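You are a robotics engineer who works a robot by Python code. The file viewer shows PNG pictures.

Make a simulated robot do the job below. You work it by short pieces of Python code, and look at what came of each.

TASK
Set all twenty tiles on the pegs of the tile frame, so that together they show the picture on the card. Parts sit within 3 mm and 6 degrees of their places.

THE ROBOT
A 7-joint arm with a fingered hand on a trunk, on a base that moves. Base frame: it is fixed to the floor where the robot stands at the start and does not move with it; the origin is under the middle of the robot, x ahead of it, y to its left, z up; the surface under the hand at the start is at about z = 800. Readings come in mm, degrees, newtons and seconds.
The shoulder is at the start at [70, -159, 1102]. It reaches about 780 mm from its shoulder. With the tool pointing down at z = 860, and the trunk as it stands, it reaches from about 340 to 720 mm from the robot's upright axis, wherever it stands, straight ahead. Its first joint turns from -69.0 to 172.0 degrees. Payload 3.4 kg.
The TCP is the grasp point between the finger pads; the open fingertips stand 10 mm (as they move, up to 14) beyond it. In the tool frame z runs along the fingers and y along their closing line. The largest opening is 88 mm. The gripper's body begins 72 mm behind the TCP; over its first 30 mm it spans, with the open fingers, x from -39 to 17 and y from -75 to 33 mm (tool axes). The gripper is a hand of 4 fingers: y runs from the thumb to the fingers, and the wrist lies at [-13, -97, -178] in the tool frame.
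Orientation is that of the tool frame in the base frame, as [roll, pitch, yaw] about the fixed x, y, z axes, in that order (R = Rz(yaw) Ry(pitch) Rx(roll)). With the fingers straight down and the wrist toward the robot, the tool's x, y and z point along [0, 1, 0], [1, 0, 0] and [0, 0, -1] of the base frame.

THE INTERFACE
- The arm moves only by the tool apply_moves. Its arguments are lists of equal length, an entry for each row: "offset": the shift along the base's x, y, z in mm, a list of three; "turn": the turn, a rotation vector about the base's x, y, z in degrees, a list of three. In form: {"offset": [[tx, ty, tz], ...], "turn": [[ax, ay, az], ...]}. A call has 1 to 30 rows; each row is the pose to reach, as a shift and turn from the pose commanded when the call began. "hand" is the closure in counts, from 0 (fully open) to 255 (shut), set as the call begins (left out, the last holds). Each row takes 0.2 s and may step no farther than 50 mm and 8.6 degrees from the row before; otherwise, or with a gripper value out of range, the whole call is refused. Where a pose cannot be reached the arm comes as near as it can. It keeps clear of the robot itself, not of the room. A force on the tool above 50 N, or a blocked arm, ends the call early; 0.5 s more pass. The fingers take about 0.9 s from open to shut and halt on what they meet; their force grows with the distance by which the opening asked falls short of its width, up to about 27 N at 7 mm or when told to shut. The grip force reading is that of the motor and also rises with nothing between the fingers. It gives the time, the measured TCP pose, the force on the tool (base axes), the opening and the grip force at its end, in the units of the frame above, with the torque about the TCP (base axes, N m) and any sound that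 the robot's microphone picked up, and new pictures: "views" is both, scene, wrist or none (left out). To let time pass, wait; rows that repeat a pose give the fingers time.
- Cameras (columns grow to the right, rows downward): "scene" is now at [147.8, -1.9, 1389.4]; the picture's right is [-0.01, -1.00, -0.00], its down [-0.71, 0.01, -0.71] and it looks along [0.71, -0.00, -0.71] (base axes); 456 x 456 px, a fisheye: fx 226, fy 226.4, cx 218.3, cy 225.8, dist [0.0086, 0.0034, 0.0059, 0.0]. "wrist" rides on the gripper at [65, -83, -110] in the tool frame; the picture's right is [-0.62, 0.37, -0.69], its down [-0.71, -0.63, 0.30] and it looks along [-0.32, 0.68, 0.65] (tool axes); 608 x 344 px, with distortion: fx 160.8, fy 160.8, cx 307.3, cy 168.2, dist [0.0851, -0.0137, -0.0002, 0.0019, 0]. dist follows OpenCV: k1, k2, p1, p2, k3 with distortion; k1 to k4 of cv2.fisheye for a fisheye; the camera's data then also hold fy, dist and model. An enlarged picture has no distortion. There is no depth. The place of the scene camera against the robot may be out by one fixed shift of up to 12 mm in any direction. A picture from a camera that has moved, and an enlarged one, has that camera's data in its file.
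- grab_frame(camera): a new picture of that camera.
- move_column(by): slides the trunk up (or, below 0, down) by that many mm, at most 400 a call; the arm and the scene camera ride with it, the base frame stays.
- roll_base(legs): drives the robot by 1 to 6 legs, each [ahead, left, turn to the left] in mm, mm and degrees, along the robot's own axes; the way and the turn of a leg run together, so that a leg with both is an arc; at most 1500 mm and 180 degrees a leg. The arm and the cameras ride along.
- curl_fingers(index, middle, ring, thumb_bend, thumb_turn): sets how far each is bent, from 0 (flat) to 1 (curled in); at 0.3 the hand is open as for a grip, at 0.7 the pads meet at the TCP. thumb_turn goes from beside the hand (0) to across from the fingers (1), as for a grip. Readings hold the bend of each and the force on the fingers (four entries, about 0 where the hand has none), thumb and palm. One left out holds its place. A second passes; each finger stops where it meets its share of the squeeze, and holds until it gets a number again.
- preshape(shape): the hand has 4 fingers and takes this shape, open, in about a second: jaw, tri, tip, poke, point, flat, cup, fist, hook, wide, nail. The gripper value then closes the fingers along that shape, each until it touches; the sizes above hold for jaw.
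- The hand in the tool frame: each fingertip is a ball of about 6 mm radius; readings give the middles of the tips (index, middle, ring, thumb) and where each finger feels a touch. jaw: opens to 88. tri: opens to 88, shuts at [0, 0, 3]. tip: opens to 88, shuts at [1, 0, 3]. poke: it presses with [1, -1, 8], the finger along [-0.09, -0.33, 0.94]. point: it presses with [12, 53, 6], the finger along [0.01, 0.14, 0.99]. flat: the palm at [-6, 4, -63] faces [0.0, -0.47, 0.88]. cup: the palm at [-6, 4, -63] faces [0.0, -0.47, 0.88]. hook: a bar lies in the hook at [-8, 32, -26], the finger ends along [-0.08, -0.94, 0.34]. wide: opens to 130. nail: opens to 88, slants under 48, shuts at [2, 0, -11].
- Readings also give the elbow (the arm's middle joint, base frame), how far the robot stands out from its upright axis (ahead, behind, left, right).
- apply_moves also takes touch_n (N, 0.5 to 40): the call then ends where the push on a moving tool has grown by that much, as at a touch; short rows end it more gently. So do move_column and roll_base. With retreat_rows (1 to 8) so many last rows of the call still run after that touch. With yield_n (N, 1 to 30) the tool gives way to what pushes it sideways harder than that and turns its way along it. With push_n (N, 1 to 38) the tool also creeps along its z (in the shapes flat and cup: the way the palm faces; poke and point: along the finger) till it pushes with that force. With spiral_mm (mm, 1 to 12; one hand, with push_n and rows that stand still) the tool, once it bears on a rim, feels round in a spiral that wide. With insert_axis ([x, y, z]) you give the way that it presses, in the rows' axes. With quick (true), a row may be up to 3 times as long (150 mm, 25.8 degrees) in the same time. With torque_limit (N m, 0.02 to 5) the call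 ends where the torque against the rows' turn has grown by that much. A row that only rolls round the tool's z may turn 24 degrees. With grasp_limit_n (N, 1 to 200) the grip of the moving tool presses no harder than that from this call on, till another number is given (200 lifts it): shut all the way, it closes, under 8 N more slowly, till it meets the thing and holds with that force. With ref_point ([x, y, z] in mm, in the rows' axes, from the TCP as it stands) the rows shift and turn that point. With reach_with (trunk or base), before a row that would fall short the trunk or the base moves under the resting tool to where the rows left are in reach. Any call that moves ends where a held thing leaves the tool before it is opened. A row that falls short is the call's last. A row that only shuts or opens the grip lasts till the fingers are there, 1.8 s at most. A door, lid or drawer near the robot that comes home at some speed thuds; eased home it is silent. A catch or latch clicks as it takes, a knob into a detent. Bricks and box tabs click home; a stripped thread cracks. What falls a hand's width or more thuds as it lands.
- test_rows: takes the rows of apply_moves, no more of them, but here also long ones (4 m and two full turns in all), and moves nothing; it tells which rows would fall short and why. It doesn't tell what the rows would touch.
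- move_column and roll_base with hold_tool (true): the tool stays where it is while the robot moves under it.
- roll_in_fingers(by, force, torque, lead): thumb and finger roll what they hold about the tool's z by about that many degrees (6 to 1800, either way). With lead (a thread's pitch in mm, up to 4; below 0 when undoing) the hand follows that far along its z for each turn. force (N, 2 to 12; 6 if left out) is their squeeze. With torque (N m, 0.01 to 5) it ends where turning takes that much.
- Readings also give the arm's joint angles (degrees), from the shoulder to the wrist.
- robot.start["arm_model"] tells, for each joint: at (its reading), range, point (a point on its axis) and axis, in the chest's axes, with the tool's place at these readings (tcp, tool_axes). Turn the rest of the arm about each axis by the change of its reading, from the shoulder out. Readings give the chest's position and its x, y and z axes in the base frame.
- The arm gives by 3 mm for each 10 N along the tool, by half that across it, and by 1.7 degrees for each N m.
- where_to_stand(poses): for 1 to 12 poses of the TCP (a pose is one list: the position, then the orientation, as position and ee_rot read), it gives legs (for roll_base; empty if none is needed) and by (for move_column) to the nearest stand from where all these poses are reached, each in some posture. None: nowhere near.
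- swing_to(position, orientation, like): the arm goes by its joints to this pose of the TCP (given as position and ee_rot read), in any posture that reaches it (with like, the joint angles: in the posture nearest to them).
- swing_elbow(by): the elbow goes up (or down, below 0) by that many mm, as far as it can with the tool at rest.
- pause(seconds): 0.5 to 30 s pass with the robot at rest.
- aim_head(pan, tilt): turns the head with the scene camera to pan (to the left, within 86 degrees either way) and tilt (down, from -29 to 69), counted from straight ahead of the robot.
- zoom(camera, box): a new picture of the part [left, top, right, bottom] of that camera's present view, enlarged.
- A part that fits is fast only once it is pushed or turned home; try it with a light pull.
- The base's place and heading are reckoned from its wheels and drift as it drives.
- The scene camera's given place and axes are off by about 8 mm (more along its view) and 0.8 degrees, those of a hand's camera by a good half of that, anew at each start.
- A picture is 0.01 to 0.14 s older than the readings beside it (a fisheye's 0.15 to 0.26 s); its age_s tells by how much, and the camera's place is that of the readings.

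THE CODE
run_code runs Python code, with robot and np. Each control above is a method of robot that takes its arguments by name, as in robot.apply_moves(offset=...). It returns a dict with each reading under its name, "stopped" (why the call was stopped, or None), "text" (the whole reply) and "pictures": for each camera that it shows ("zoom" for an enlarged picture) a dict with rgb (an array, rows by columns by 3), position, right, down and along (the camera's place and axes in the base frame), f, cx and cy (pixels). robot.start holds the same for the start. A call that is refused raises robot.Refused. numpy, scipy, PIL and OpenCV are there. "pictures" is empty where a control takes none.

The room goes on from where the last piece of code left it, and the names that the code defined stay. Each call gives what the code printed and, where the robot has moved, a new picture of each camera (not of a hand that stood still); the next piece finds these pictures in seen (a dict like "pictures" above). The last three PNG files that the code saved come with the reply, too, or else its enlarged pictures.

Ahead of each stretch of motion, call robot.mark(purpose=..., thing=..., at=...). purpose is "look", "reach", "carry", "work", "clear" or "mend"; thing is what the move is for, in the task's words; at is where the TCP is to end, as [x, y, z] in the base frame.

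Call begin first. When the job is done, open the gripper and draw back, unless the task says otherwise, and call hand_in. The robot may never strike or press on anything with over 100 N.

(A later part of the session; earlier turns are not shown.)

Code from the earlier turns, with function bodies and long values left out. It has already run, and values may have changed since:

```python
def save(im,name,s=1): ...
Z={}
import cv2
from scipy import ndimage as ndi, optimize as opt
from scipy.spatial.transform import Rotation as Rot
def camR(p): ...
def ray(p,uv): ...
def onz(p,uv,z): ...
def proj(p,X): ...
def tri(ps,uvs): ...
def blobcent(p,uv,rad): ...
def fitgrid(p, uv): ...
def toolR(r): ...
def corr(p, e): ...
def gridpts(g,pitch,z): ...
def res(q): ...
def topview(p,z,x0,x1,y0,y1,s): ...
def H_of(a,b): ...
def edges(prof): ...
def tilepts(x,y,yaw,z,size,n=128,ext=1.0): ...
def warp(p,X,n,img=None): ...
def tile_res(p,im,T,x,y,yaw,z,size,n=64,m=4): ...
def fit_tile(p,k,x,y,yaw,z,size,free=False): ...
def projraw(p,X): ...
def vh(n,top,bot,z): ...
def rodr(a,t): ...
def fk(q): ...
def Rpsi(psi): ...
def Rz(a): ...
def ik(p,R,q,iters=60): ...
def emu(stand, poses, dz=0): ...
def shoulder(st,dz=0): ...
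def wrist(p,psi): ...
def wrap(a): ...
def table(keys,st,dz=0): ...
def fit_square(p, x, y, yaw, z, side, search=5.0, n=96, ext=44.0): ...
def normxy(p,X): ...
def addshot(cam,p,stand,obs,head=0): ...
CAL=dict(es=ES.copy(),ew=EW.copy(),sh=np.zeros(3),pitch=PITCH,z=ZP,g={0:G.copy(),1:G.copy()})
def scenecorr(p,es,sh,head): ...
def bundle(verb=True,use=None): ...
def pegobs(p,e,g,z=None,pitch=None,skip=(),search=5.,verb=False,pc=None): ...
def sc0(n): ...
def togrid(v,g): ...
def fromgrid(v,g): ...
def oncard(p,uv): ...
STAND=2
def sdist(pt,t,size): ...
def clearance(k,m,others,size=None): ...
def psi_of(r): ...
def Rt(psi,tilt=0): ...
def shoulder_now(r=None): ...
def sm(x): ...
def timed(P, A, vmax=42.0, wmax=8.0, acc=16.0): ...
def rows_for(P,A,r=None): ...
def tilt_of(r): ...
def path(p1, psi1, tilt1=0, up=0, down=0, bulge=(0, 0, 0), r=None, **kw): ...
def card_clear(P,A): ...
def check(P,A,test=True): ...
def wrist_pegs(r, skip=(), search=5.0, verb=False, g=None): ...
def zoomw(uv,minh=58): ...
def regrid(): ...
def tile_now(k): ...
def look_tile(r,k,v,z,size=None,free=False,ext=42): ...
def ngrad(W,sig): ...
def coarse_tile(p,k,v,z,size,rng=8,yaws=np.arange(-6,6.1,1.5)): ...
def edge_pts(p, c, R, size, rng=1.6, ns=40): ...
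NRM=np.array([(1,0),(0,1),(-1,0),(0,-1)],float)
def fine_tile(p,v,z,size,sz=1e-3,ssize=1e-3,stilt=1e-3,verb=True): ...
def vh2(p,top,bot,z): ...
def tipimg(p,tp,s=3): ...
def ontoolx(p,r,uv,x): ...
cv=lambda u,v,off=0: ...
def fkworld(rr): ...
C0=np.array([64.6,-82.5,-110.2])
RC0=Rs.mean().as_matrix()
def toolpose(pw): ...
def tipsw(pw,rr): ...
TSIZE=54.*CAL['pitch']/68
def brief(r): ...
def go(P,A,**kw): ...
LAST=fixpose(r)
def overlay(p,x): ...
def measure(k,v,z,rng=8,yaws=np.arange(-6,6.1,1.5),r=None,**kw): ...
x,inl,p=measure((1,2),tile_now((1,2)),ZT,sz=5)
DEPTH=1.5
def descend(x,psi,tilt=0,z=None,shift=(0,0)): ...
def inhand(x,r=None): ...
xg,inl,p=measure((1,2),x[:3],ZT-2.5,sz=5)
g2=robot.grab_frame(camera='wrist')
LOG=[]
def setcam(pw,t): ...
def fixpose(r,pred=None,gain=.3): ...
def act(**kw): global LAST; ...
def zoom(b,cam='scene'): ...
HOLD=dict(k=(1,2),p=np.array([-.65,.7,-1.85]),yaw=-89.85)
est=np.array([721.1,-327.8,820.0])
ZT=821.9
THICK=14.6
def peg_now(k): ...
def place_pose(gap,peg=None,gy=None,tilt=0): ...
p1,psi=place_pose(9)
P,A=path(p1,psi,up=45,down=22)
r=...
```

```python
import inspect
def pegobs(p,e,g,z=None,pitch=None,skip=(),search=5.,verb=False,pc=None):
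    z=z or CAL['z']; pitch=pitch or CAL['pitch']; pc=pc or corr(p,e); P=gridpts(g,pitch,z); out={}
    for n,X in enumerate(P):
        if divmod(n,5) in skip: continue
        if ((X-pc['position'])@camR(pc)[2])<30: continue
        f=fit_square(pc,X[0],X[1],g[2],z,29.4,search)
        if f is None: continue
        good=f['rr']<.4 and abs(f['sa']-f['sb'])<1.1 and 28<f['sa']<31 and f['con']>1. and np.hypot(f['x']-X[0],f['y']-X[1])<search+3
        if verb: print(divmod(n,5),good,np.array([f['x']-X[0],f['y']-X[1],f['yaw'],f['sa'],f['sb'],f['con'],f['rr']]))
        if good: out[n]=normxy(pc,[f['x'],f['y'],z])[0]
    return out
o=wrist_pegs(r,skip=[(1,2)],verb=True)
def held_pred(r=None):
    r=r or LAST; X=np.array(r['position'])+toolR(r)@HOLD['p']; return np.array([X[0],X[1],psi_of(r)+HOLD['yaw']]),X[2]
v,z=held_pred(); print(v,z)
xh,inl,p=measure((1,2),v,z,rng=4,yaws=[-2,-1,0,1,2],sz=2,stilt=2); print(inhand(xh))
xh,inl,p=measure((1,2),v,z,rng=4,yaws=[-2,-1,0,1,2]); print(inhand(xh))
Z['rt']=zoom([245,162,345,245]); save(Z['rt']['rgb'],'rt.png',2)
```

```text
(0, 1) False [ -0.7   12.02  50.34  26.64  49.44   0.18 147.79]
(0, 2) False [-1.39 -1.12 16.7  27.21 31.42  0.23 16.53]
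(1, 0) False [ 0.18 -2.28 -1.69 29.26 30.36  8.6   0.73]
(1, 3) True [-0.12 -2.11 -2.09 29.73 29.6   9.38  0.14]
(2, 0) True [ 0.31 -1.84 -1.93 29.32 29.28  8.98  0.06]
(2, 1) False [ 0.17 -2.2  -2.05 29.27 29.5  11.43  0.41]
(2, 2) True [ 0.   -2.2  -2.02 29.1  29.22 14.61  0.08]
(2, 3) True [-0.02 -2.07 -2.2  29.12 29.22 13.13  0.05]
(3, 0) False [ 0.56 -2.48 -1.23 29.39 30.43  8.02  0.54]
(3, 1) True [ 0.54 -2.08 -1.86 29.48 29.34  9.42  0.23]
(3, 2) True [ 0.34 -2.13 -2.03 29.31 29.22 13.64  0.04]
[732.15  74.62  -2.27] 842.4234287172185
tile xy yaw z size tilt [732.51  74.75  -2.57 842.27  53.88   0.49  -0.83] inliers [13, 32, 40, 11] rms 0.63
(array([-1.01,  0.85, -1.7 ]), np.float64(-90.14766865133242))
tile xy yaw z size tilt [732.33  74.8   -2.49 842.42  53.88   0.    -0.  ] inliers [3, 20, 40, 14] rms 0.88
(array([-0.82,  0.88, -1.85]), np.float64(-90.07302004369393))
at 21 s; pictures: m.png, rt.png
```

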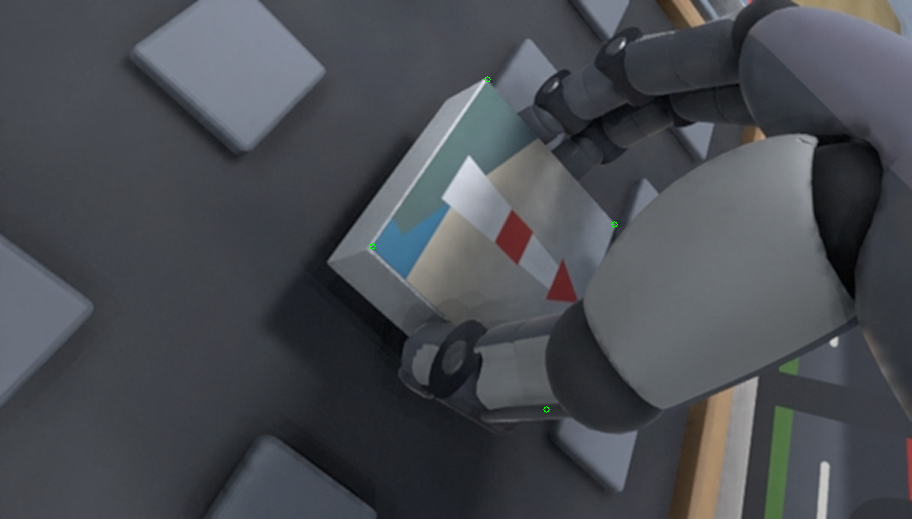

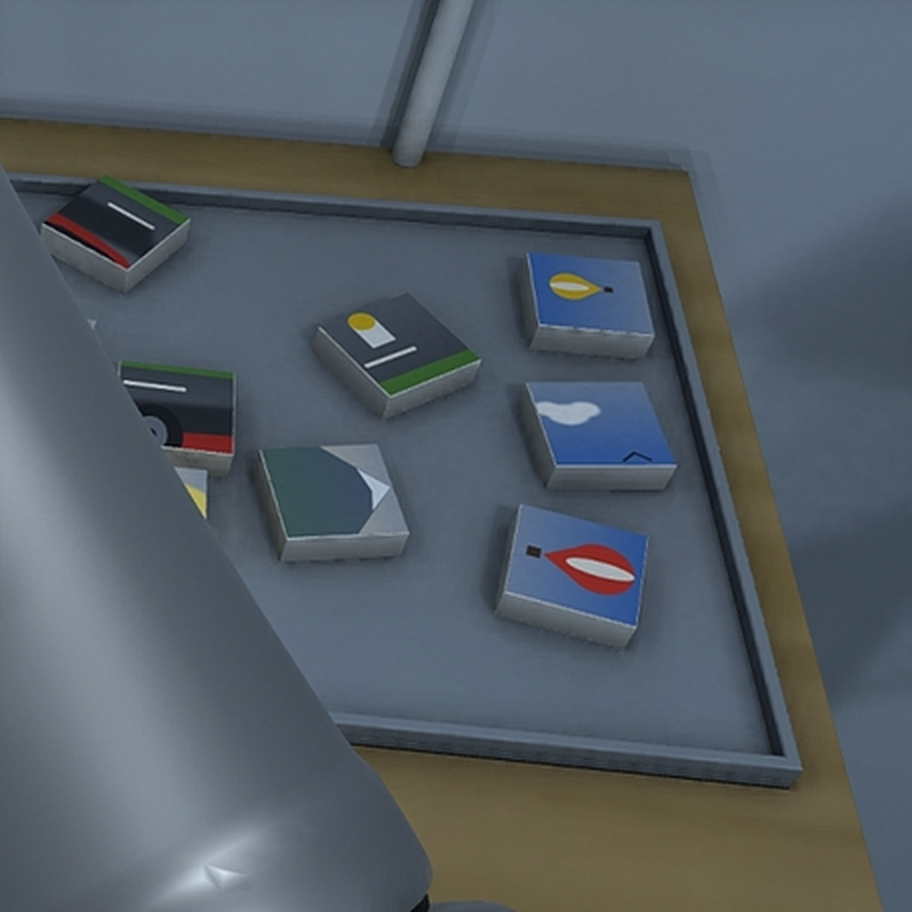

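```python
def localfit(o,r=None,verb=True):
    # rigid fit of the grid (x,y,yaw,z) in this picture's frame
    r=r or LAST; pc=corr(r['pictures']['wrist'],CAL['ew']); ids=list(o); g0=np.r_[CAL['g'][STAND],CAL['z']]
    def res(q):
        X=gridpts(q[:3],CAL['pitch'],q[3])[ids]; d=np.linalg.norm(X-pc['position'],axis=1)[:,None]
        return np.r_[((normxy(pc,X)-np.array([o[k] for k in ids]))/(.0006+.1/d)).ravel(),(q-g0)/[3,3,.3,1.2]]
    rr=opt.least_squares(res,g0,loss='soft_l1',f_scale=1.5); q=rr.x
    if verb: print('grid here - model',q-g0,'n',len(ids),'rms',np.std(rr.fun).round(2))
    return q
q=localfit(o); addshot('wrist',r['pictures']['wrist'],STAND,o)
HOLD.update(p=np.array([-.9,.85,-1.8]),yaw=-90.1)
PEGH=4.9
def lower(q,over=.7,tilt=0,touch=4):
    k=HOLD['k']; peg=gridpts(q[:3],CAL['pitch'],q[3])[k[0]*5+k[1]]
    p1,psi=place_pose(0,peg,q[2],tilt); r=LAST; p0=np.array(r['position']); print('shift',p1-p0,wrap(psi-psi_of(r)))
    gaps=[(p0[2]-p1[2])*.65,2.5,0,-2.5,-PEGH-over]; h=np.array([.9,1,1,1,1])[:,None]
    P=p0+(p1-p0)*h; P[:,2]=p1[2]+np.array(gaps); a0=np.array([psi_of(r),tilt_of(r)]); A=a0+np.array([wrap(psi-a0[0]),tilt-a0[1]])*h
    r=go(P,A,touch_n=touch); print('depth under peg top: %.1f'%(p1[2]-r['position'][2]),r['wrist_torque'],[l for l in r['text'].split('\n') if 'sound' in l or 'heard' in l]); return r
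r=lower(q)
print(r['text'])
v,z=held_pred(); xh,inl,p=measure((1,2),v,z,rng=4,yaws=[-2,-1,0,1,2],sz=2,stilt=2); print(inhand(xh))
o=wrist_pegs(r,skip=[(1,2),(0,1),(0,2),(0,0),(1,1)]); q2=localfit(o); print('tile top over peg top',xh[3]-q2[3],'offset',xh[:2]-gridpts(q2[:3],CAL['pitch'],0)[7,:2])
```

```text
grid here - model [ 0.14 -2.08 -0.12 -0.24] n 6 rms 0.59
shift [-0.02 -3.04 -8.75] 0.23591483294640625
stopped in row 5: the force on the tool changed by as much as was asked; the commanded pose now lies on the row's line, as far along as the tool got t 22.9 pos [730.7  69.9 830.9] psi 88.1 tilt -0.2 F [-0.5, 0.6, 0.9] w 49.7 8.0 q [ 122   21  -26   82   75  -44 -118] elbow z 1214.6
depth under peg top: 0.9 [0.03, 0.02, -0.02] []
time: 22.9
position: [730.8, 68.9, 830.8]
ee_rot: [179.9, 0.1, 178.1]
contact_force: [-0.5, 0.6, 0.9]
wrist_torque: [0.03, 0.02, -0.02]
grip_width: 49.7
gripper_force: 8.0
shape: tri
bend: [0.47, 0.48, 1.0, 0.49, 0.99]
finger forces: [4.0, 4.3, 0.0, 0.0, 8.2, 0.0]
fingertips: [[7.2, 30.7, 4.1], [-7.1, 31.5, 2.6], [-21.3, -4.0, -54.8], [1.2, -30.9, 1.4]]
touch: [[6.9, 26.8, 4.2], [-7.6, 27.4, 2.9], -, [0.9, -27.1, 2.3]]
joint angles: [121.9, 21.0, -26.0, 82.0, 75.3, -43.8, -118.2]
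elbow: [538.0, -85.4, 1214.6]
joints allow a turn about the tool's z of: [180.0, -60.0]
trunk travel left (down, up): [-726.0, 114.0]
robot x, y, heading: [151.5, -207.1, 59.4]
stands out: [592.0, 254.0, 251.0, 460.0]
chest position: [153.2, -209.6, 1103.3]
chest axes: [[0.509, 0.8608, -0.0007], [-0.8608, 0.509, 0.0014], [0.0016, -0.0002, 1.0]]
head pan, tilt: [-52.0, 51.9]
stops so far: 1
stopped in row 5: the force on the tool changed by as much as was asked; the commanded pose now lies on the row's line, as far along as the tool got
tile xy yaw z size tilt [731.85  70.4   -2.41 833.42  53.88   1.53  -0.1 ] inliers [7, 40, 40, 11] rms 0.44
(array([-1.09,  0.53, -2.5 ]), np.float64(-90.51556853908312))
grid here - model [ 0.12 -0.8  -0.08 -0.21] n 5 rms 0.57
tile top over peg top 14.364918645877538 offset [-0.51 -2.63]
at 23 s; pictures: scene, wrist, m.png
```

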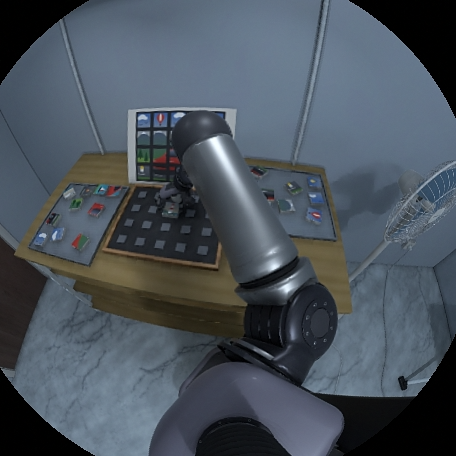

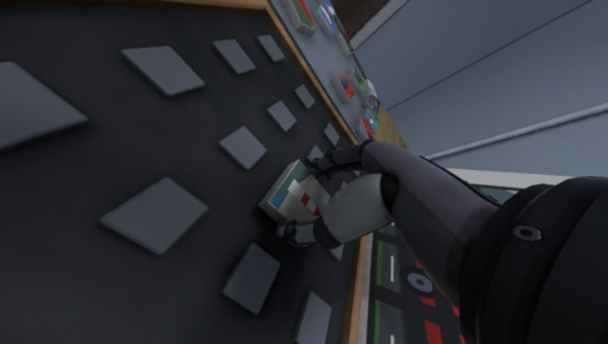

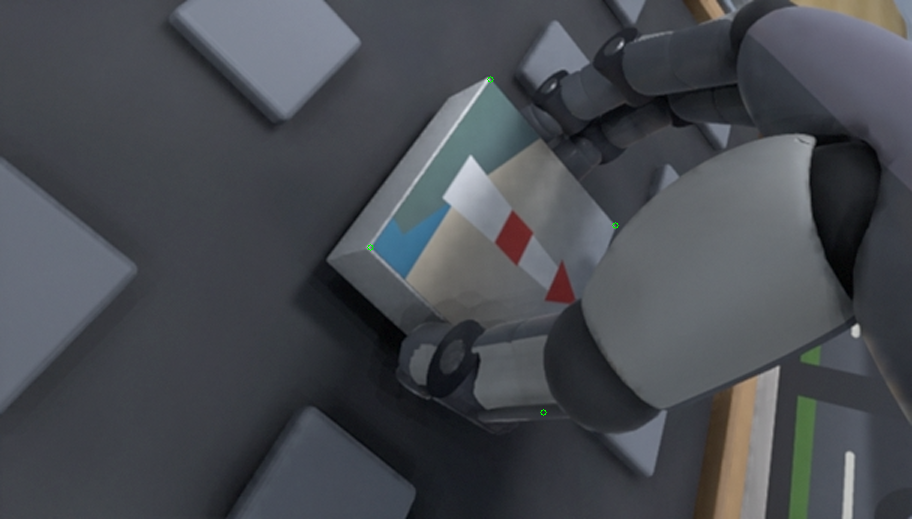

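```python
for l in LOG: print(l)
xh,inl,p=measure((1,2),v,z,rng=4,yaws=[-2,-1,0,1,2]); print(inhand(xh),xh[:2]-gridpts(q2[:3],CAL['pitch'],0)[7,:2])
def edgeplot(p,x,name='e.png'):
    R=Rot.from_rotvec(np.radians([x[5],x[6],0])).as_matrix()@Rz(x[2]); c=np.array([x[0],x[1],x[3]])
    sd,uv=edge_pts(p,c,R,x[4],1.2); im=cv2.resize(p['rgb'],None,fx=2,fy=2,interpolation=cv2.INTER_CUBIC)
    for u in (uv+.5)*2-.5: cv2.circle(im,(int(round(u[0])),int(round(u[1]))),1,(255,0,0),-1)
    save(im,name)
pz_=corr(zoom([255,152,345,240],'wrist'),CAL['ew']); edgeplot(pz_,xh)
x3,_=fine_tile(pz_,xh[:3],xh[3],TSIZE,sz=2); print(inhand(x3))
save(np.nan_to_num(warp(pz_,tilepts(*xh[:4],TSIZE,500,1.2),500)),'t.png',1.5)
```

```text
(21.1, array([731.57,  73.21, 841.01]), array([730.9,  75.4, 839.1]), array([731.52,  75.98, 840.01]))
(22.9, None, array([730.8,  68.9, 830.8]), array([730.7 ,  70.93, 831.01]))
tile xy yaw z size tilt [732.17  71.92  -2.75 832.71  53.88   0.    -0.  ] inliers [4, 40, 40, 1] rms 0.78
(array([-1.36,  2.05, -1.8 ]), np.float64(-90.85876434711652)) [-0.19 -1.12]
tile xy yaw z size tilt [731.08  69.13  -2.53 835.31  53.88   0.    -0.  ] inliers [2, 40, 40, 16] rms 0.79
(array([-0.37, -0.76, -4.4 ]), np.float64(-90.63518805288936))
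at 23 s; pictures: m.png, e.png, t.png
```

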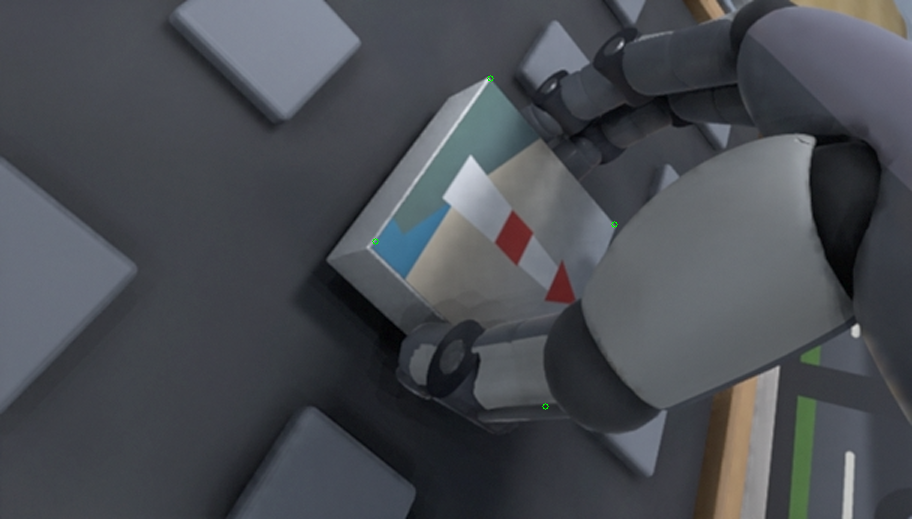

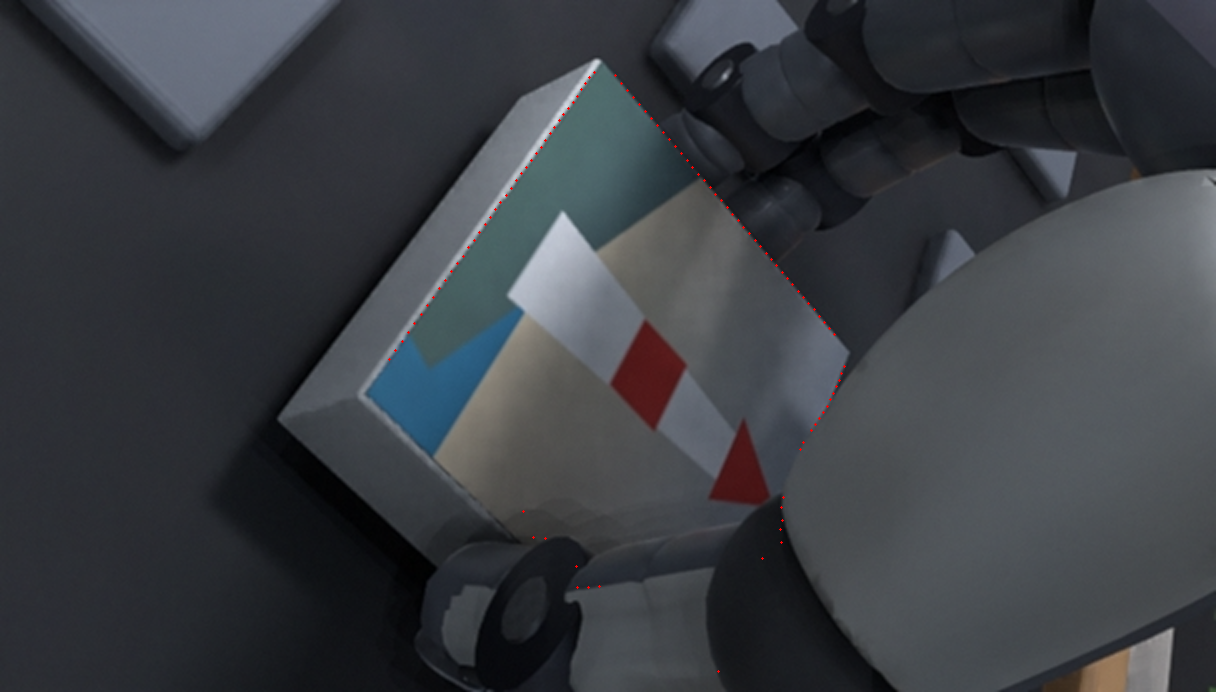

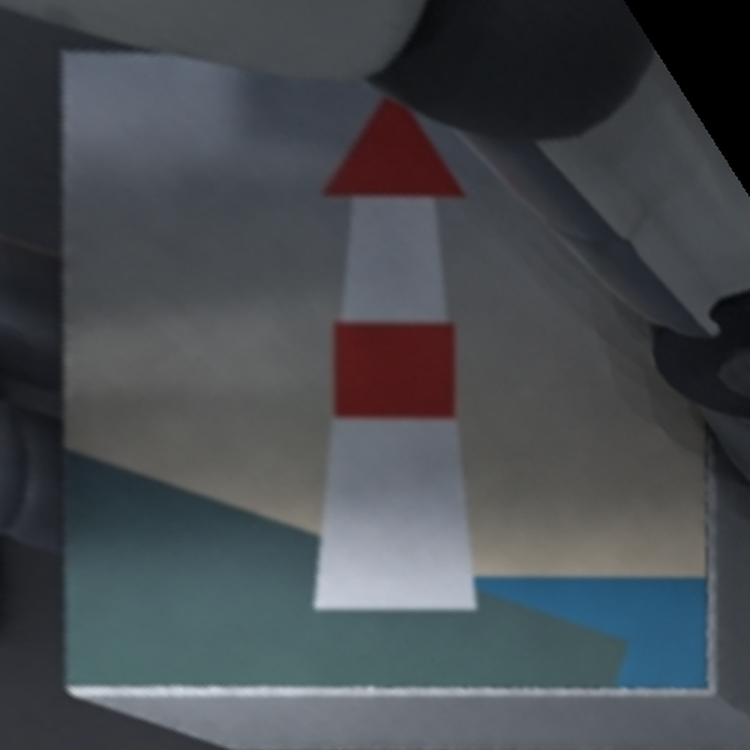

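```python
def fine_tile(p,v,z,size,sz=1e-3,ssize=1e-3,stilt=1e-3,verb=True,rngs=(2.2,1.2,.7),t0=(0,0)):
    x=np.array([v[0],v[1],v[2],z,size,t0[0],t0[1]],float); x00=x.copy()
    def Rof(x): return Rot.from_rotvec(np.radians([x[5],x[6],0])).as_matrix()@Rz(x[2])
    for rng in rngs:
        c=np.array([x[0],x[1],x[3]]); R=Rof(x); sd,uv=edge_pts(p,c,R,x[4],rng); D=ray(p,uv); o=p['position']
        X=o+D*(((c-o)@R[:,2])/(D@R[:,2]))[:,None]; Lc=((X-c)@R)[:,:2]; en=(Lc*NRM[sd]).sum(1); et=Lc[:,1]*NRM[sd,0]-Lc[:,0]*NRM[sd,1]
        keep=np.zeros(len(sd),bool)
        for s in range(4):   # best straight line on each side
            I=np.nonzero(sd==s)[0]
            if len(I)<5: continue
            best=None
            for sl in np.arange(-.04,.0401,.004):
                e=en[I]-sl*et[I]; M=np.abs(e[:,None]-e[None])<.13; sc=M.sum(1)-20*abs(sl); j=sc.argmax()
                if best is None or sc[j]>best[0]: best=(sc[j],I[M[j]])
            if len(best[1])>=6: keep[best[1]]=True
        sd=sd[keep]; D=D[keep]
        def res(x):
            R=Rof(x); c=np.array([x[0],x[1],x[3]]); X=o+D*(((c-o)@R[:,2])/(D@R[:,2]))[:,None]; Lc=(X-c)@R
            return ((Lc[:,:2]*NRM[sd]).sum(1)-x[4]/2)/.12
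        def tot(x):
            e=res(x); return np.r_[np.sign(e)*np.sqrt(2*(np.sqrt(1+e**2)-1))*.5,(x[3:]-x00[3:])/[sz,ssize,stilt,stilt],(x[:3]-x00[:3])/5]
        x=opt.least_squares(tot,x,x_scale=[1,1,1,min(1,sz),min(1,ssize),min(1,stilt),min(1,stilt)]).x
    e=res(x); inl=[int(((np.abs(e)<2)&(sd==s)).sum()) for s in range(4)]
    if verb: print('tile xy yaw z size tilt',x,'inliers',inl,'rms',np.sqrt(np.mean(e**2)).round(2))
    return x,inl
for kw in [dict(sz=3),dict(sz=3,stilt=3)]:
    x3,_=fine_tile(pz_,[731.5,70.2,-2.4],834,TSIZE,**kw); print(inhand(x3),x3[:2]-gridpts(q2[:3],CAL['pitch'],0)[7,:2],x3[3]-q2[3])
edgeplot(pz_,x3)
print(vh2(pz_,(366,394),(278,417),x3[3]),vh2(pz_,(600,62),(520,97),x3[3]))
```

```text
tile xy yaw z size tilt [731.1   69.2   -2.52 835.23  53.88   0.    -0.  ] inliers [0, 40, 40, 15] rms 1.18
(array([-0.39, -0.69, -4.33]), np.float64(-90.6272300546471)) [-1.26 -3.83] 16.17968035407614
tile xy yaw z size tilt [731.98  70.6   -2.51 833.18  53.88   1.56  -0.19] inliers [6, 40, 40, 16] rms 0.77
(array([-1.22,  0.73, -2.27]), np.float64(-90.611842216969)) [-0.38 -2.43] 14.134503990657436
(array([16.27]), array([1.54, 4.8 ])) (array([15.41]), array([2.55, 4.94]))
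at 23 s; pictures: e.png
```

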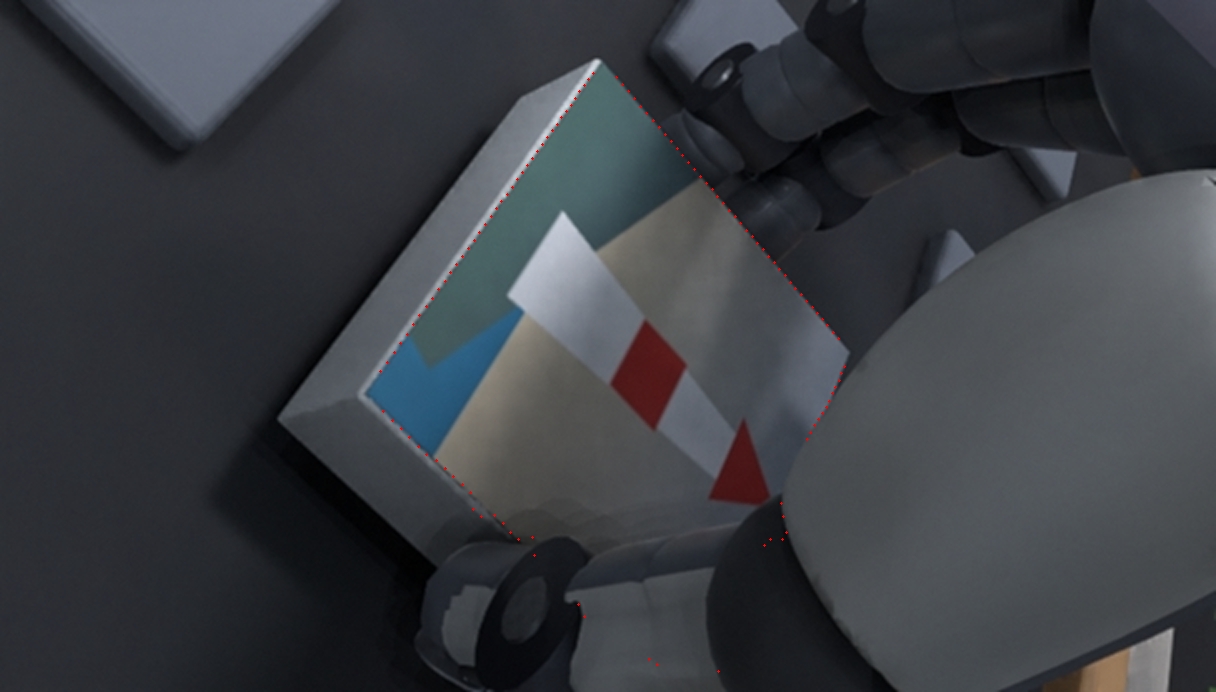

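```python
robot.mark(purpose='carry',thing='the lighthouse tile',at=[731,72,826])
r=act(offset=[[.4,2.3,.8],[.4,2.3,-1],[.4,2.3,-3],[.4,2.3,-5]],turn=[[0,0,.2]]*4,touch_n=4)
print(r['wrist_torque'],r['fingertips'])
def inspect_held(skip=()):
    v,z=held_pred(); k=HOLD['k']; p=corr(zoom([250,147,350,245],'wrist'),CAL['ew']); v2,_=coarse_tile(p,k,v,z,TSIZE,4,[-2,-1,0,1,2])
    x,inl=fine_tile(p,v2,z,TSIZE,sz=2,stilt=2); save(overlay(p,x),'m.png'); print('in hand',inhand(x)); return x
xh=inspect_held()
o=wrist_pegs(r,skip=[(1,2),(0,1),(0,2),(0,0),(1,1)]); q2=localfit(o); print('tile top over peg top',xh[3]-q2[3],'offset',xh[:2]-gridpts(q2[:3],CAL['pitch'],0)[7,:2], 'true pos',r['position']-(q2[[0,1,3]]-np.r_[CAL['g'][2][:2],CAL['z']]))
```

```text
stopped in row 4: the force on the tool changed by as much as was asked; the commanded pose now lies on the row's line, as far along as the tool got t 24.5 pos [730.7  73.2 828.7] psi 88.1 tilt -0.2 F [1.2, 1.0, 1.1] w 49.7 7.9 q [ 121   21  -26   81   75  -44 -118] elbow z 1214.5
[0.01, -0.03, -0.01] [[7.2, 30.7, 4.1], [-7.1, 31.5, 2.6], [-21.3, -4.0, -54.8], [0.1, -31.2, 2.0]]
tile xy yaw z size tilt [733.46  76.82  -1.29 827.07  53.88   4.21  -0.18] inliers [7, 40, 40, 15] rms 0.49
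in hand (array([-2.62,  3.72,  1.61]), np.float64(-89.33677479735985))
grid here - model [-0.41 -0.76 -0.14 -1.08] n 4 rms 0.67
tile top over peg top 8.888285584205391 offset [1.63 3.78] true pos [731.12  73.95 829.74]
at 24 s; pictures: scene, wrist, m.png
```

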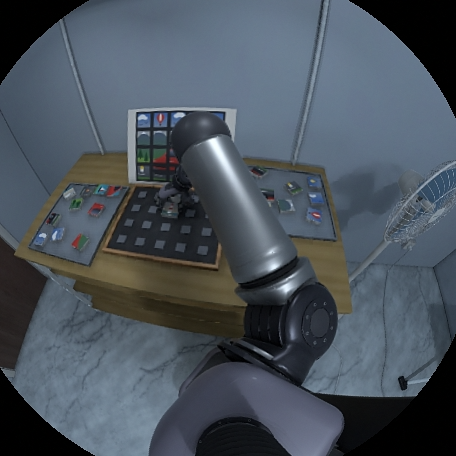

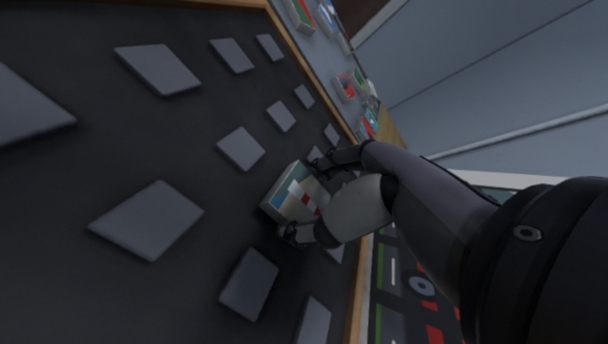

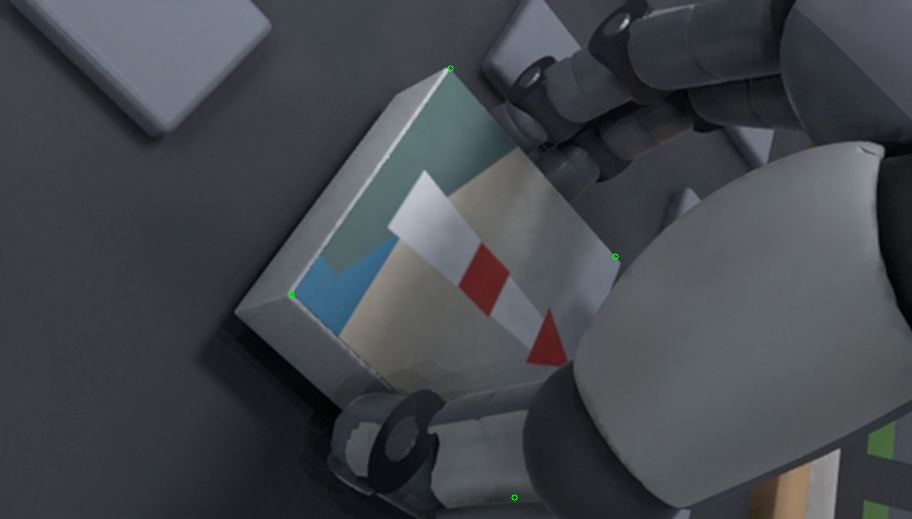

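```python
def bright(p,g=.55): return (255*(p['rgb']/255.)**g).astype(np.uint8)
a=corr(zoom([205,118,285,180],'wrist'),CAL['ew']); b=corr(zoom([80,170,215,270],'wrist'),CAL['ew']); c=corr(zoom([235,175,315,245],'wrist'),CAL['ew'])
save(bright(a),'a.png',2); save(bright(b),'b.png',2); save(bright(c),'c.png',2)
print(r['text'])
```

```text
time: 24.5
position: [730.7, 72.2, 828.7]
ee_rot: [179.9, 0.2, 178.1]
contact_force: [1.2, 1.0, 1.1]
wrist_torque: [0.01, -0.03, -0.01]
grip_width: 49.7
gripper_force: 7.9
shape: tri
bend: [0.47, 0.48, 1.0, 0.49, 1.0]
finger forces: [4.0, 4.5, 0.0, 0.1, 7.8, 0.0]
fingertips: [[7.2, 30.7, 4.1], [-7.1, 31.5, 2.6], [-21.3, -4.0, -54.8], [0.1, -31.2, 2.0]]
touch: [[7.4, 26.5, 4.1], [-6.9, 27.6, 3.1], -, [0.1, -27.0, 2.0]]
joint angles: [121.4, 20.9, -25.5, 81.3, 75.2, -43.6, -117.7]
elbow: [541.6, -85.5, 1214.5]
joints allow a turn about the tool's z of: [180.0, -60.0]
trunk travel left (down, up): [-726.0, 114.0]
robot x, y, heading: [151.5, -207.1, 59.4]
stands out: [595.0, 254.0, 251.0, 458.0]
chest position: [153.3, -209.6, 1103.4]
chest axes: [[0.509, 0.8607, -0.0007], [-0.8607, 0.509, 0.0014], [0.0016, -0.0001, 1.0]]
head pan, tilt: [-52.0, 51.9]
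stops so far: 1
stopped in row 4: the force on the tool changed by as much as was asked; the commanded pose now lies on the row's line, as far along as the tool got
at 24 s; pictures: a.png, b.png, c.png
```

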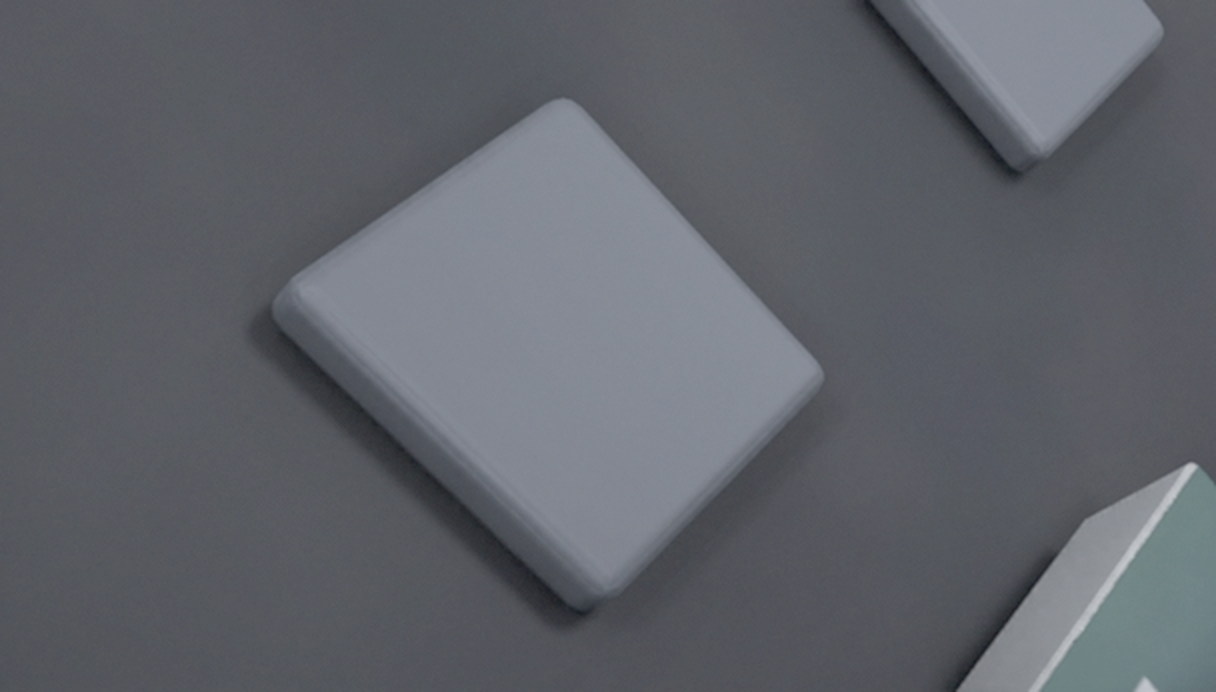

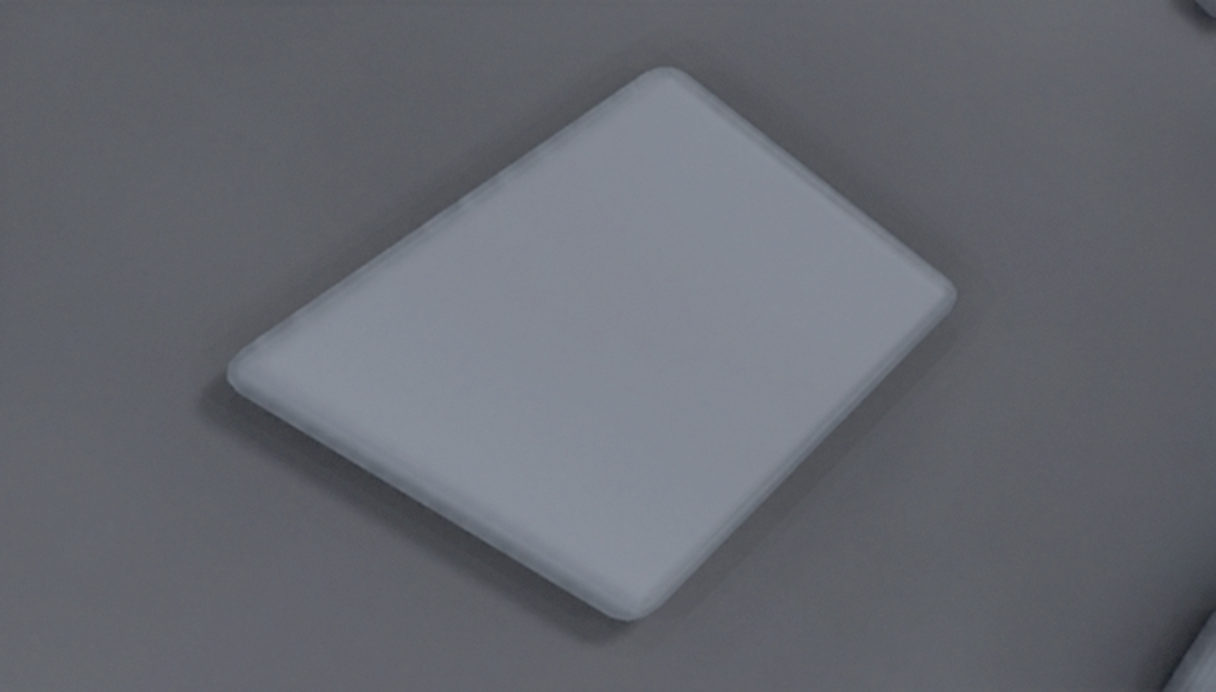

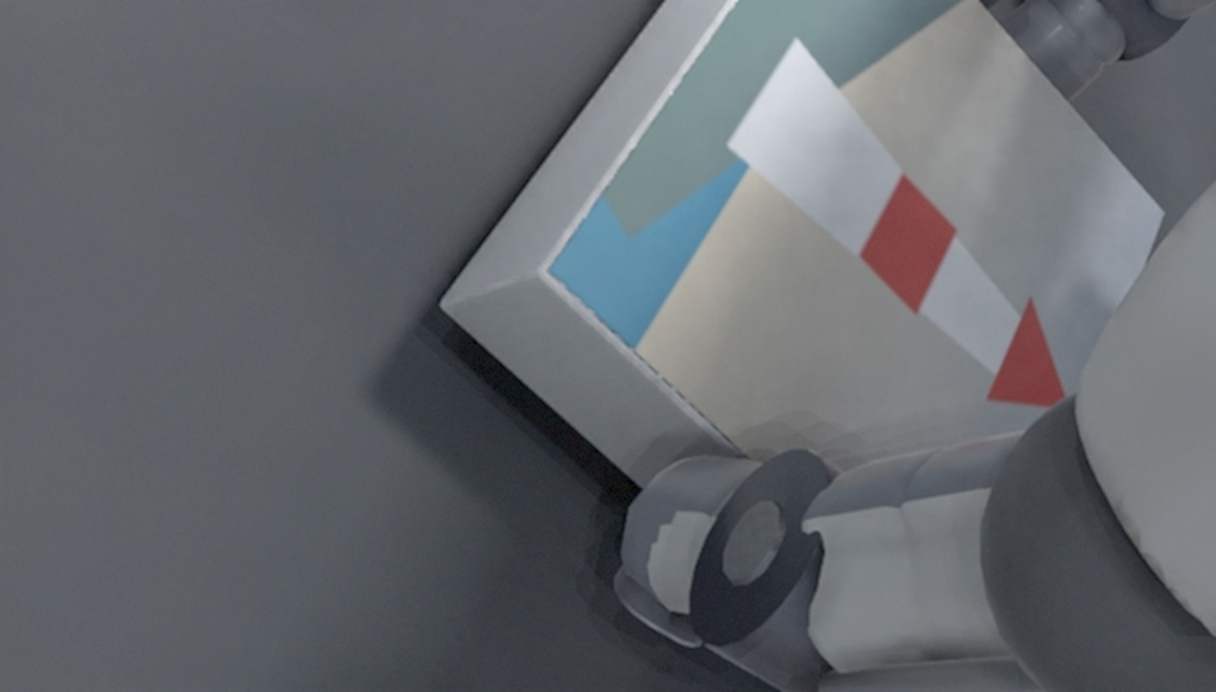

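```python
def profile(p,X0,n_,t_,d,w=6):
    X=X0+n_*d[:,None,None]+t_*np.linspace(-w,w,25)[None,:,None]; uv=proj(p,X.reshape(-1,3)); im=p['rgb'].astype(np.float32).mean(2)
    return ndi.map_coordinates(im,[uv[:,1],uv[:,0]],order=1,cval=np.nan).reshape(len(d),25).mean(1)
import matplotlib; 
```

```text
Traceback (most recent call last):
  File "code40", line 5, in <module>
    import matplotlib;
    ^^^^^^^^^^^^^^^^^
ModuleNotFoundError: No module named 'matplotlib'
at 24 s; pictures: none, as the robot has not moved
```

```python
from scipy.signal import find_peaks
gq=np.r_[CAL['g'][2],CAL['z']]+[0,-.8,-.1,-.2]
def zoom_peg(n,g=None,z=None):
    g=gq if g is None else g; X=gridpts(g[:3],CAL['pitch'],g[3])[n]; pc=corr(LAST['pictures']['wrist'],CAL['ew'])
    return corr(zoomw(projraw(pc,X+np.array([[a,b,0] for a in (-30,30) for b in (-30,30)]))),CAL['ew']),X
for n in (12,13,17,11,8,16,10):
    p,X=zoom_peg(n); d=np.arange(8,24,.1); print(divmod(n,5))
    for nx,ny in NRM:
        n_=Rz(gq[2])@[nx,ny,0]; t_=Rz(gq[2])@[-ny,nx,0]; pr=profile(p,X,n_,t_,d); g_=-ndi.gaussian_filter1d(pr,1.5,order=1)*10
        pk,_=find_peaks(np.nan_to_num(g_),height=4,prominence=2); v=X+n_*15-p['position']
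        print('   ',nx,ny,'tan %.2f'%((v@n_)/-v[2]),[(round(float(d[i]),1),int(g_[i])) for i in pk])
```

```text
(2, 2)
    1.0 0.0 tan 0.12 [(13.2, 35), (14.2, 46)]
    0.0 1.0 tan 0.85 [(14.0, 69)]
    -1.0 0.0 tan 0.13 [(14.0, 15), (15.1, 80)]
    0.0 -1.0 tan -0.59 [(13.7, 12), (14.7, 43), (15.6, 39), (17.4, 31)]
(2, 3)
    1.0 0.0 tan 0.12 [(13.2, 28), (14.2, 48)]
    0.0 1.0 tan 0.27 [(13.7, 33), (14.6, 69)]
    -1.0 0.0 tan 0.13 [(14.0, 20), (15.1, 65)]
    0.0 -1.0 tan -0.02 [(13.5, 23), (14.3, 41), (14.9, 86)]
(3, 2)
    1.0 0.0 tan -0.45 [(13.5, 33), (14.4, 54), (15.2, 51), (16.5, 18)]
    0.0 1.0 tan 0.85 [(14.0, 86)]
    -1.0 0.0 tan 0.71 [(14.4, 111)]
    0.0 -1.0 tan -0.59 [(14.7, 57), (15.6, 47), (17.4, 35)]
(2, 1)
    1.0 0.0 tan 0.12 [(13.3, 27), (14.3, 59)]
    0.0 1.0 tan 1.42 [(13.7, 64)]
    -1.0 0.0 tan 0.13 [(14.1, 16), (15.1, 79)]
    0.0 -1.0 tan -1.17 [(14.0, 5), (15.2, 40), (16.4, 35), (20.0, 35)]
(1, 3)
    1.0 0.0 tan 0.70 [(13.8, 84)]
    0.0 1.0 tan 0.27 [(13.7, 22), (14.7, 75)]
    -1.0 0.0 tan -0.44 [(14.2, 8), (15.1, 23), (15.9, 29), (17.3, 35)]
    0.0 -1.0 tan -0.02 [(14.3, 25), (15.0, 95)]
(3, 1)
    1.0 0.0 tan -0.45 [(13.5, 19), (14.4, 43), (15.3, 51), (16.6, 18)]
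    0.0 1.0 tan 1.42 [(13.6, 67)]
    -1.0 0.0 tan 0.71 [(14.3, 92)]
    0.0 -1.0 tan -1.17 [(15.3, 34), (16.4, 31), (20.0, 21)]
(2, 0)
    1.0 0.0 tan 0.12 [(13.3, 18), (14.4, 55)]
    0.0 1.0 tan 2.00 [(13.6, 51)]
    -1.0 0.0 tan 0.13 [(14.1, 14), (15.1, 65)]
    0.0 -1.0 tan -1.74 [(15.5, 29), (17.2, 22), (22.5, 18)]
at 24 s; pictures: 177_zoom.png, 178_zoom.png, 179_zoom.png
```

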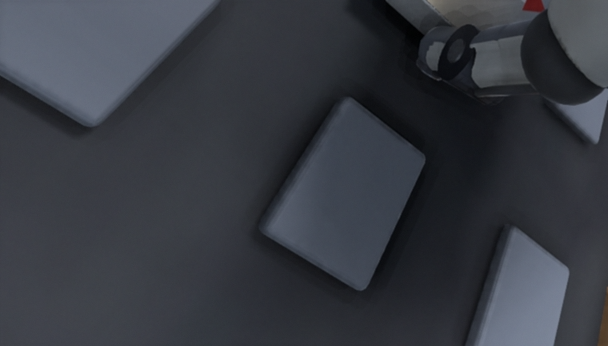

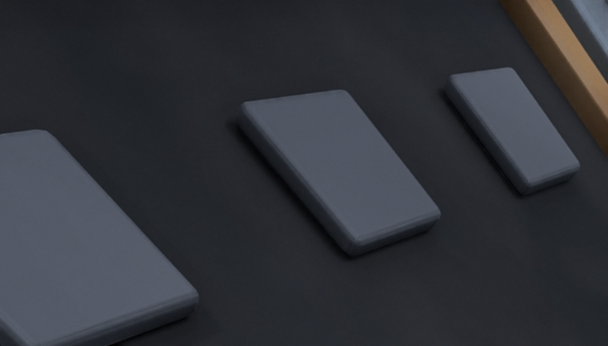

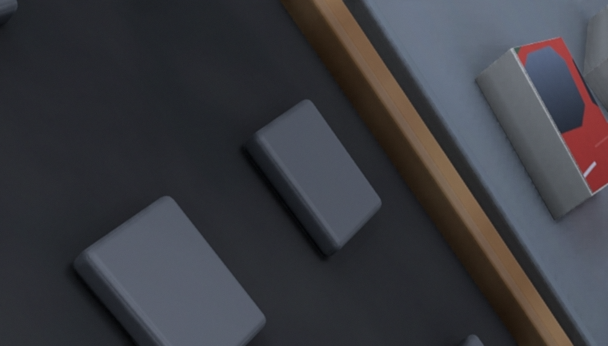

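```python
poly=np.array([(400,650),(418,570),(445,537),(520,527),(578,522),(602,538),(735,503),(768,485),(772,447),(808,400),(843,340),(914,274),(995,218),(1097,172),(1216,150),(3000,0),(3000,2500),(900,1100),(450,760)])/2-.25
MASK=np.c_[(poly[:,0]-pz_['cx'])/pz_['f'],(poly[:,1]-pz_['cy'])/pz_['f']].astype(np.float32)
def masked(p,uv):
    return np.array([cv2.pointPolygonTest(MASK,(float((u-p['cx'])/p['f']),float((v-p['cy'])/p['f'])),False)>0 for u,v in uv],bool)
_edge_pts=edge_pts
def edge_pts(p,c,R,size,rng=1.6,ns=40):
    sd,uv=_edge_pts(p,c,R,size,rng,ns)
    if abs(p['position'][2]-c[2])<260 and len(sd):
        m=masked(p,uv); return sd[~m],uv[~m]
    return sd,uv
PW_,RHO=14.85,1.5
def peg_edges(k_skip=(),g=None,maxd=260,rng=3.5,verb=False):
    # far-edge silhouettes of the visible pegs: (index, side, ray)
    g=np.r_[CAL['g'][STAND],CAL['z']] if g is None else g; pc=corr(LAST['pictures']['wrist'],CAL['ew']); E=[]
    for n,X in enumerate(gridpts(g[:3],CAL['pitch'],g[3])):
        if divmod(n,5) in k_skip or np.linalg.norm(X-pc['position'])>maxd: continue
        C=X+np.array([[a,b,0] for a in (-25,25) for b in (-25,25)])
        if (((C-pc['position'])@camR(pc)[2])/np.linalg.norm(C-pc['position'],axis=1)).min()<.38: continue
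        c=projraw(pc,X)[0]
        if not(5<c[0]<603 and 5<c[1]<339): continue
        if cv2.pointPolygonTest(MASK,tuple(float(a) for a in normxy(pc,X)[0]),True)>.06: continue
        p,_=zoom_peg(n,g)
        for s,(nx,ny) in enumerate(NRM):
            n_=Rz(g[2])@[nx,ny,0]; t_=Rz(g[2])@[-ny,nx,0]; v=X+n_*15-p['position']; t=(v@n_)/-v[2]
            if t<.03: continue
            e0=PW_-RHO+RHO*(np.hypot(1,t)-t); d=e0+np.arange(-rng-1,rng+1,.1); es=[]
            for u in (-7.5,0,7.5):
                if masked(p,proj(p,X+n_*(e0+2)+t_*u))[0]: continue
                pr=profile(p,X+t_*u,n_,t_,d,3.5)
                if not np.isfinite(pr).all(): continue
                g_=-ndi.gaussian_filter1d(np.log(pr+10),2,order=1)*10; i=10+g_[10:-10].argmax()
                if g_[i]<.18 or i in(10,len(d)-11): continue
                es.append((u,d[i]+.05*(g_[i-1]-g_[i+1])/(g_[i-1]-2*g_[i]+g_[i+1])))
            if len(es)>=2 and np.ptp([e for _,e in es])<.45:
                u,e=np.mean(es,0); E.append((n,s,normxy(p,X+n_*e+t_*u)[0]))
    return E
def edge_res(E,pc,g,pitch):
    ids=np.array([e[0] for e in E]); s=np.array([e[1] for e in E]); D=np.c_[np.array([e[2] for e in E]),np.ones(len(E))]@camR(pc)
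    X=gridpts(g[:3],pitch,g[3])[ids]; N_=np.c_[NRM[s],np.zeros(len(s))]@Rz(g[2]).T; t=(D*N_).sum(1)/-D[:,2]
    Y=pc['position']+D*((g[3]-pc['position'][2])/D[:,2])[:,None]
    return (((Y-X)*N_).sum(1)-(PW_-RHO+RHO*(np.hypot(1,t)-t)))/(.1*np.hypot(1,t)*np.maximum(1,(pc['position'][2]-g[3])/130))
def gridfit(E,verb=True,sz=1.2):
    pc=corr(LAST['pictures']['wrist'],CAL['ew']); g0=np.r_[CAL['g'][STAND],CAL['z']]
    f=lambda q:np.r_[edge_res(E,pc,q,CAL['pitch']),(q-g0)/[3,3,.15,sz]]
    rr=opt.least_squares(f,g0,loss='soft_l1'); rr=opt.least_squares(f,rr.x,loss='cauchy',f_scale=1.5); q=rr.x; sd=np.sqrt(np.diag(np.linalg.inv(rr.jac.T@rr.jac)))
    if verb: print('grid here - model',q-g0,'sd',sd,'edges',len(E),'bad',int((np.abs(rr.fun[:-4])>3).sum()),'med',np.median(np.abs(rr.fun[:-4])).round(2))
    return q
E=peg_edges([(1,2)]); q2=gridfit(E)
xh=inspect_held(); print('tile top over peg top',xh[3]-q2[3],'offset',xh[:2]-gridpts(q2[:3],CAL['pitch'],0)[7,:2])
pz2=corr(zoom([255,152,345,240],'wrist'),CAL['ew']); edgeplot(pz2,xh)
```

```text
grid here - model [-0.33 -0.65 -0.09 -0.28] sd [0.05 0.07 0.03 0.07] edges 24 bad 0 med 0.66
tile xy yaw z size tilt [732.17  74.26  -2.2  830.65  53.88   1.63  -1.06] inliers [0, 40, 40, 13] rms 0.47
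in hand (array([-1.44,  1.12, -1.99]), np.float64(-90.248047793523))
tile top over peg top 11.665998162138521 offset [0.26 1.08]
at 24 s; pictures: m.png, e.png
```

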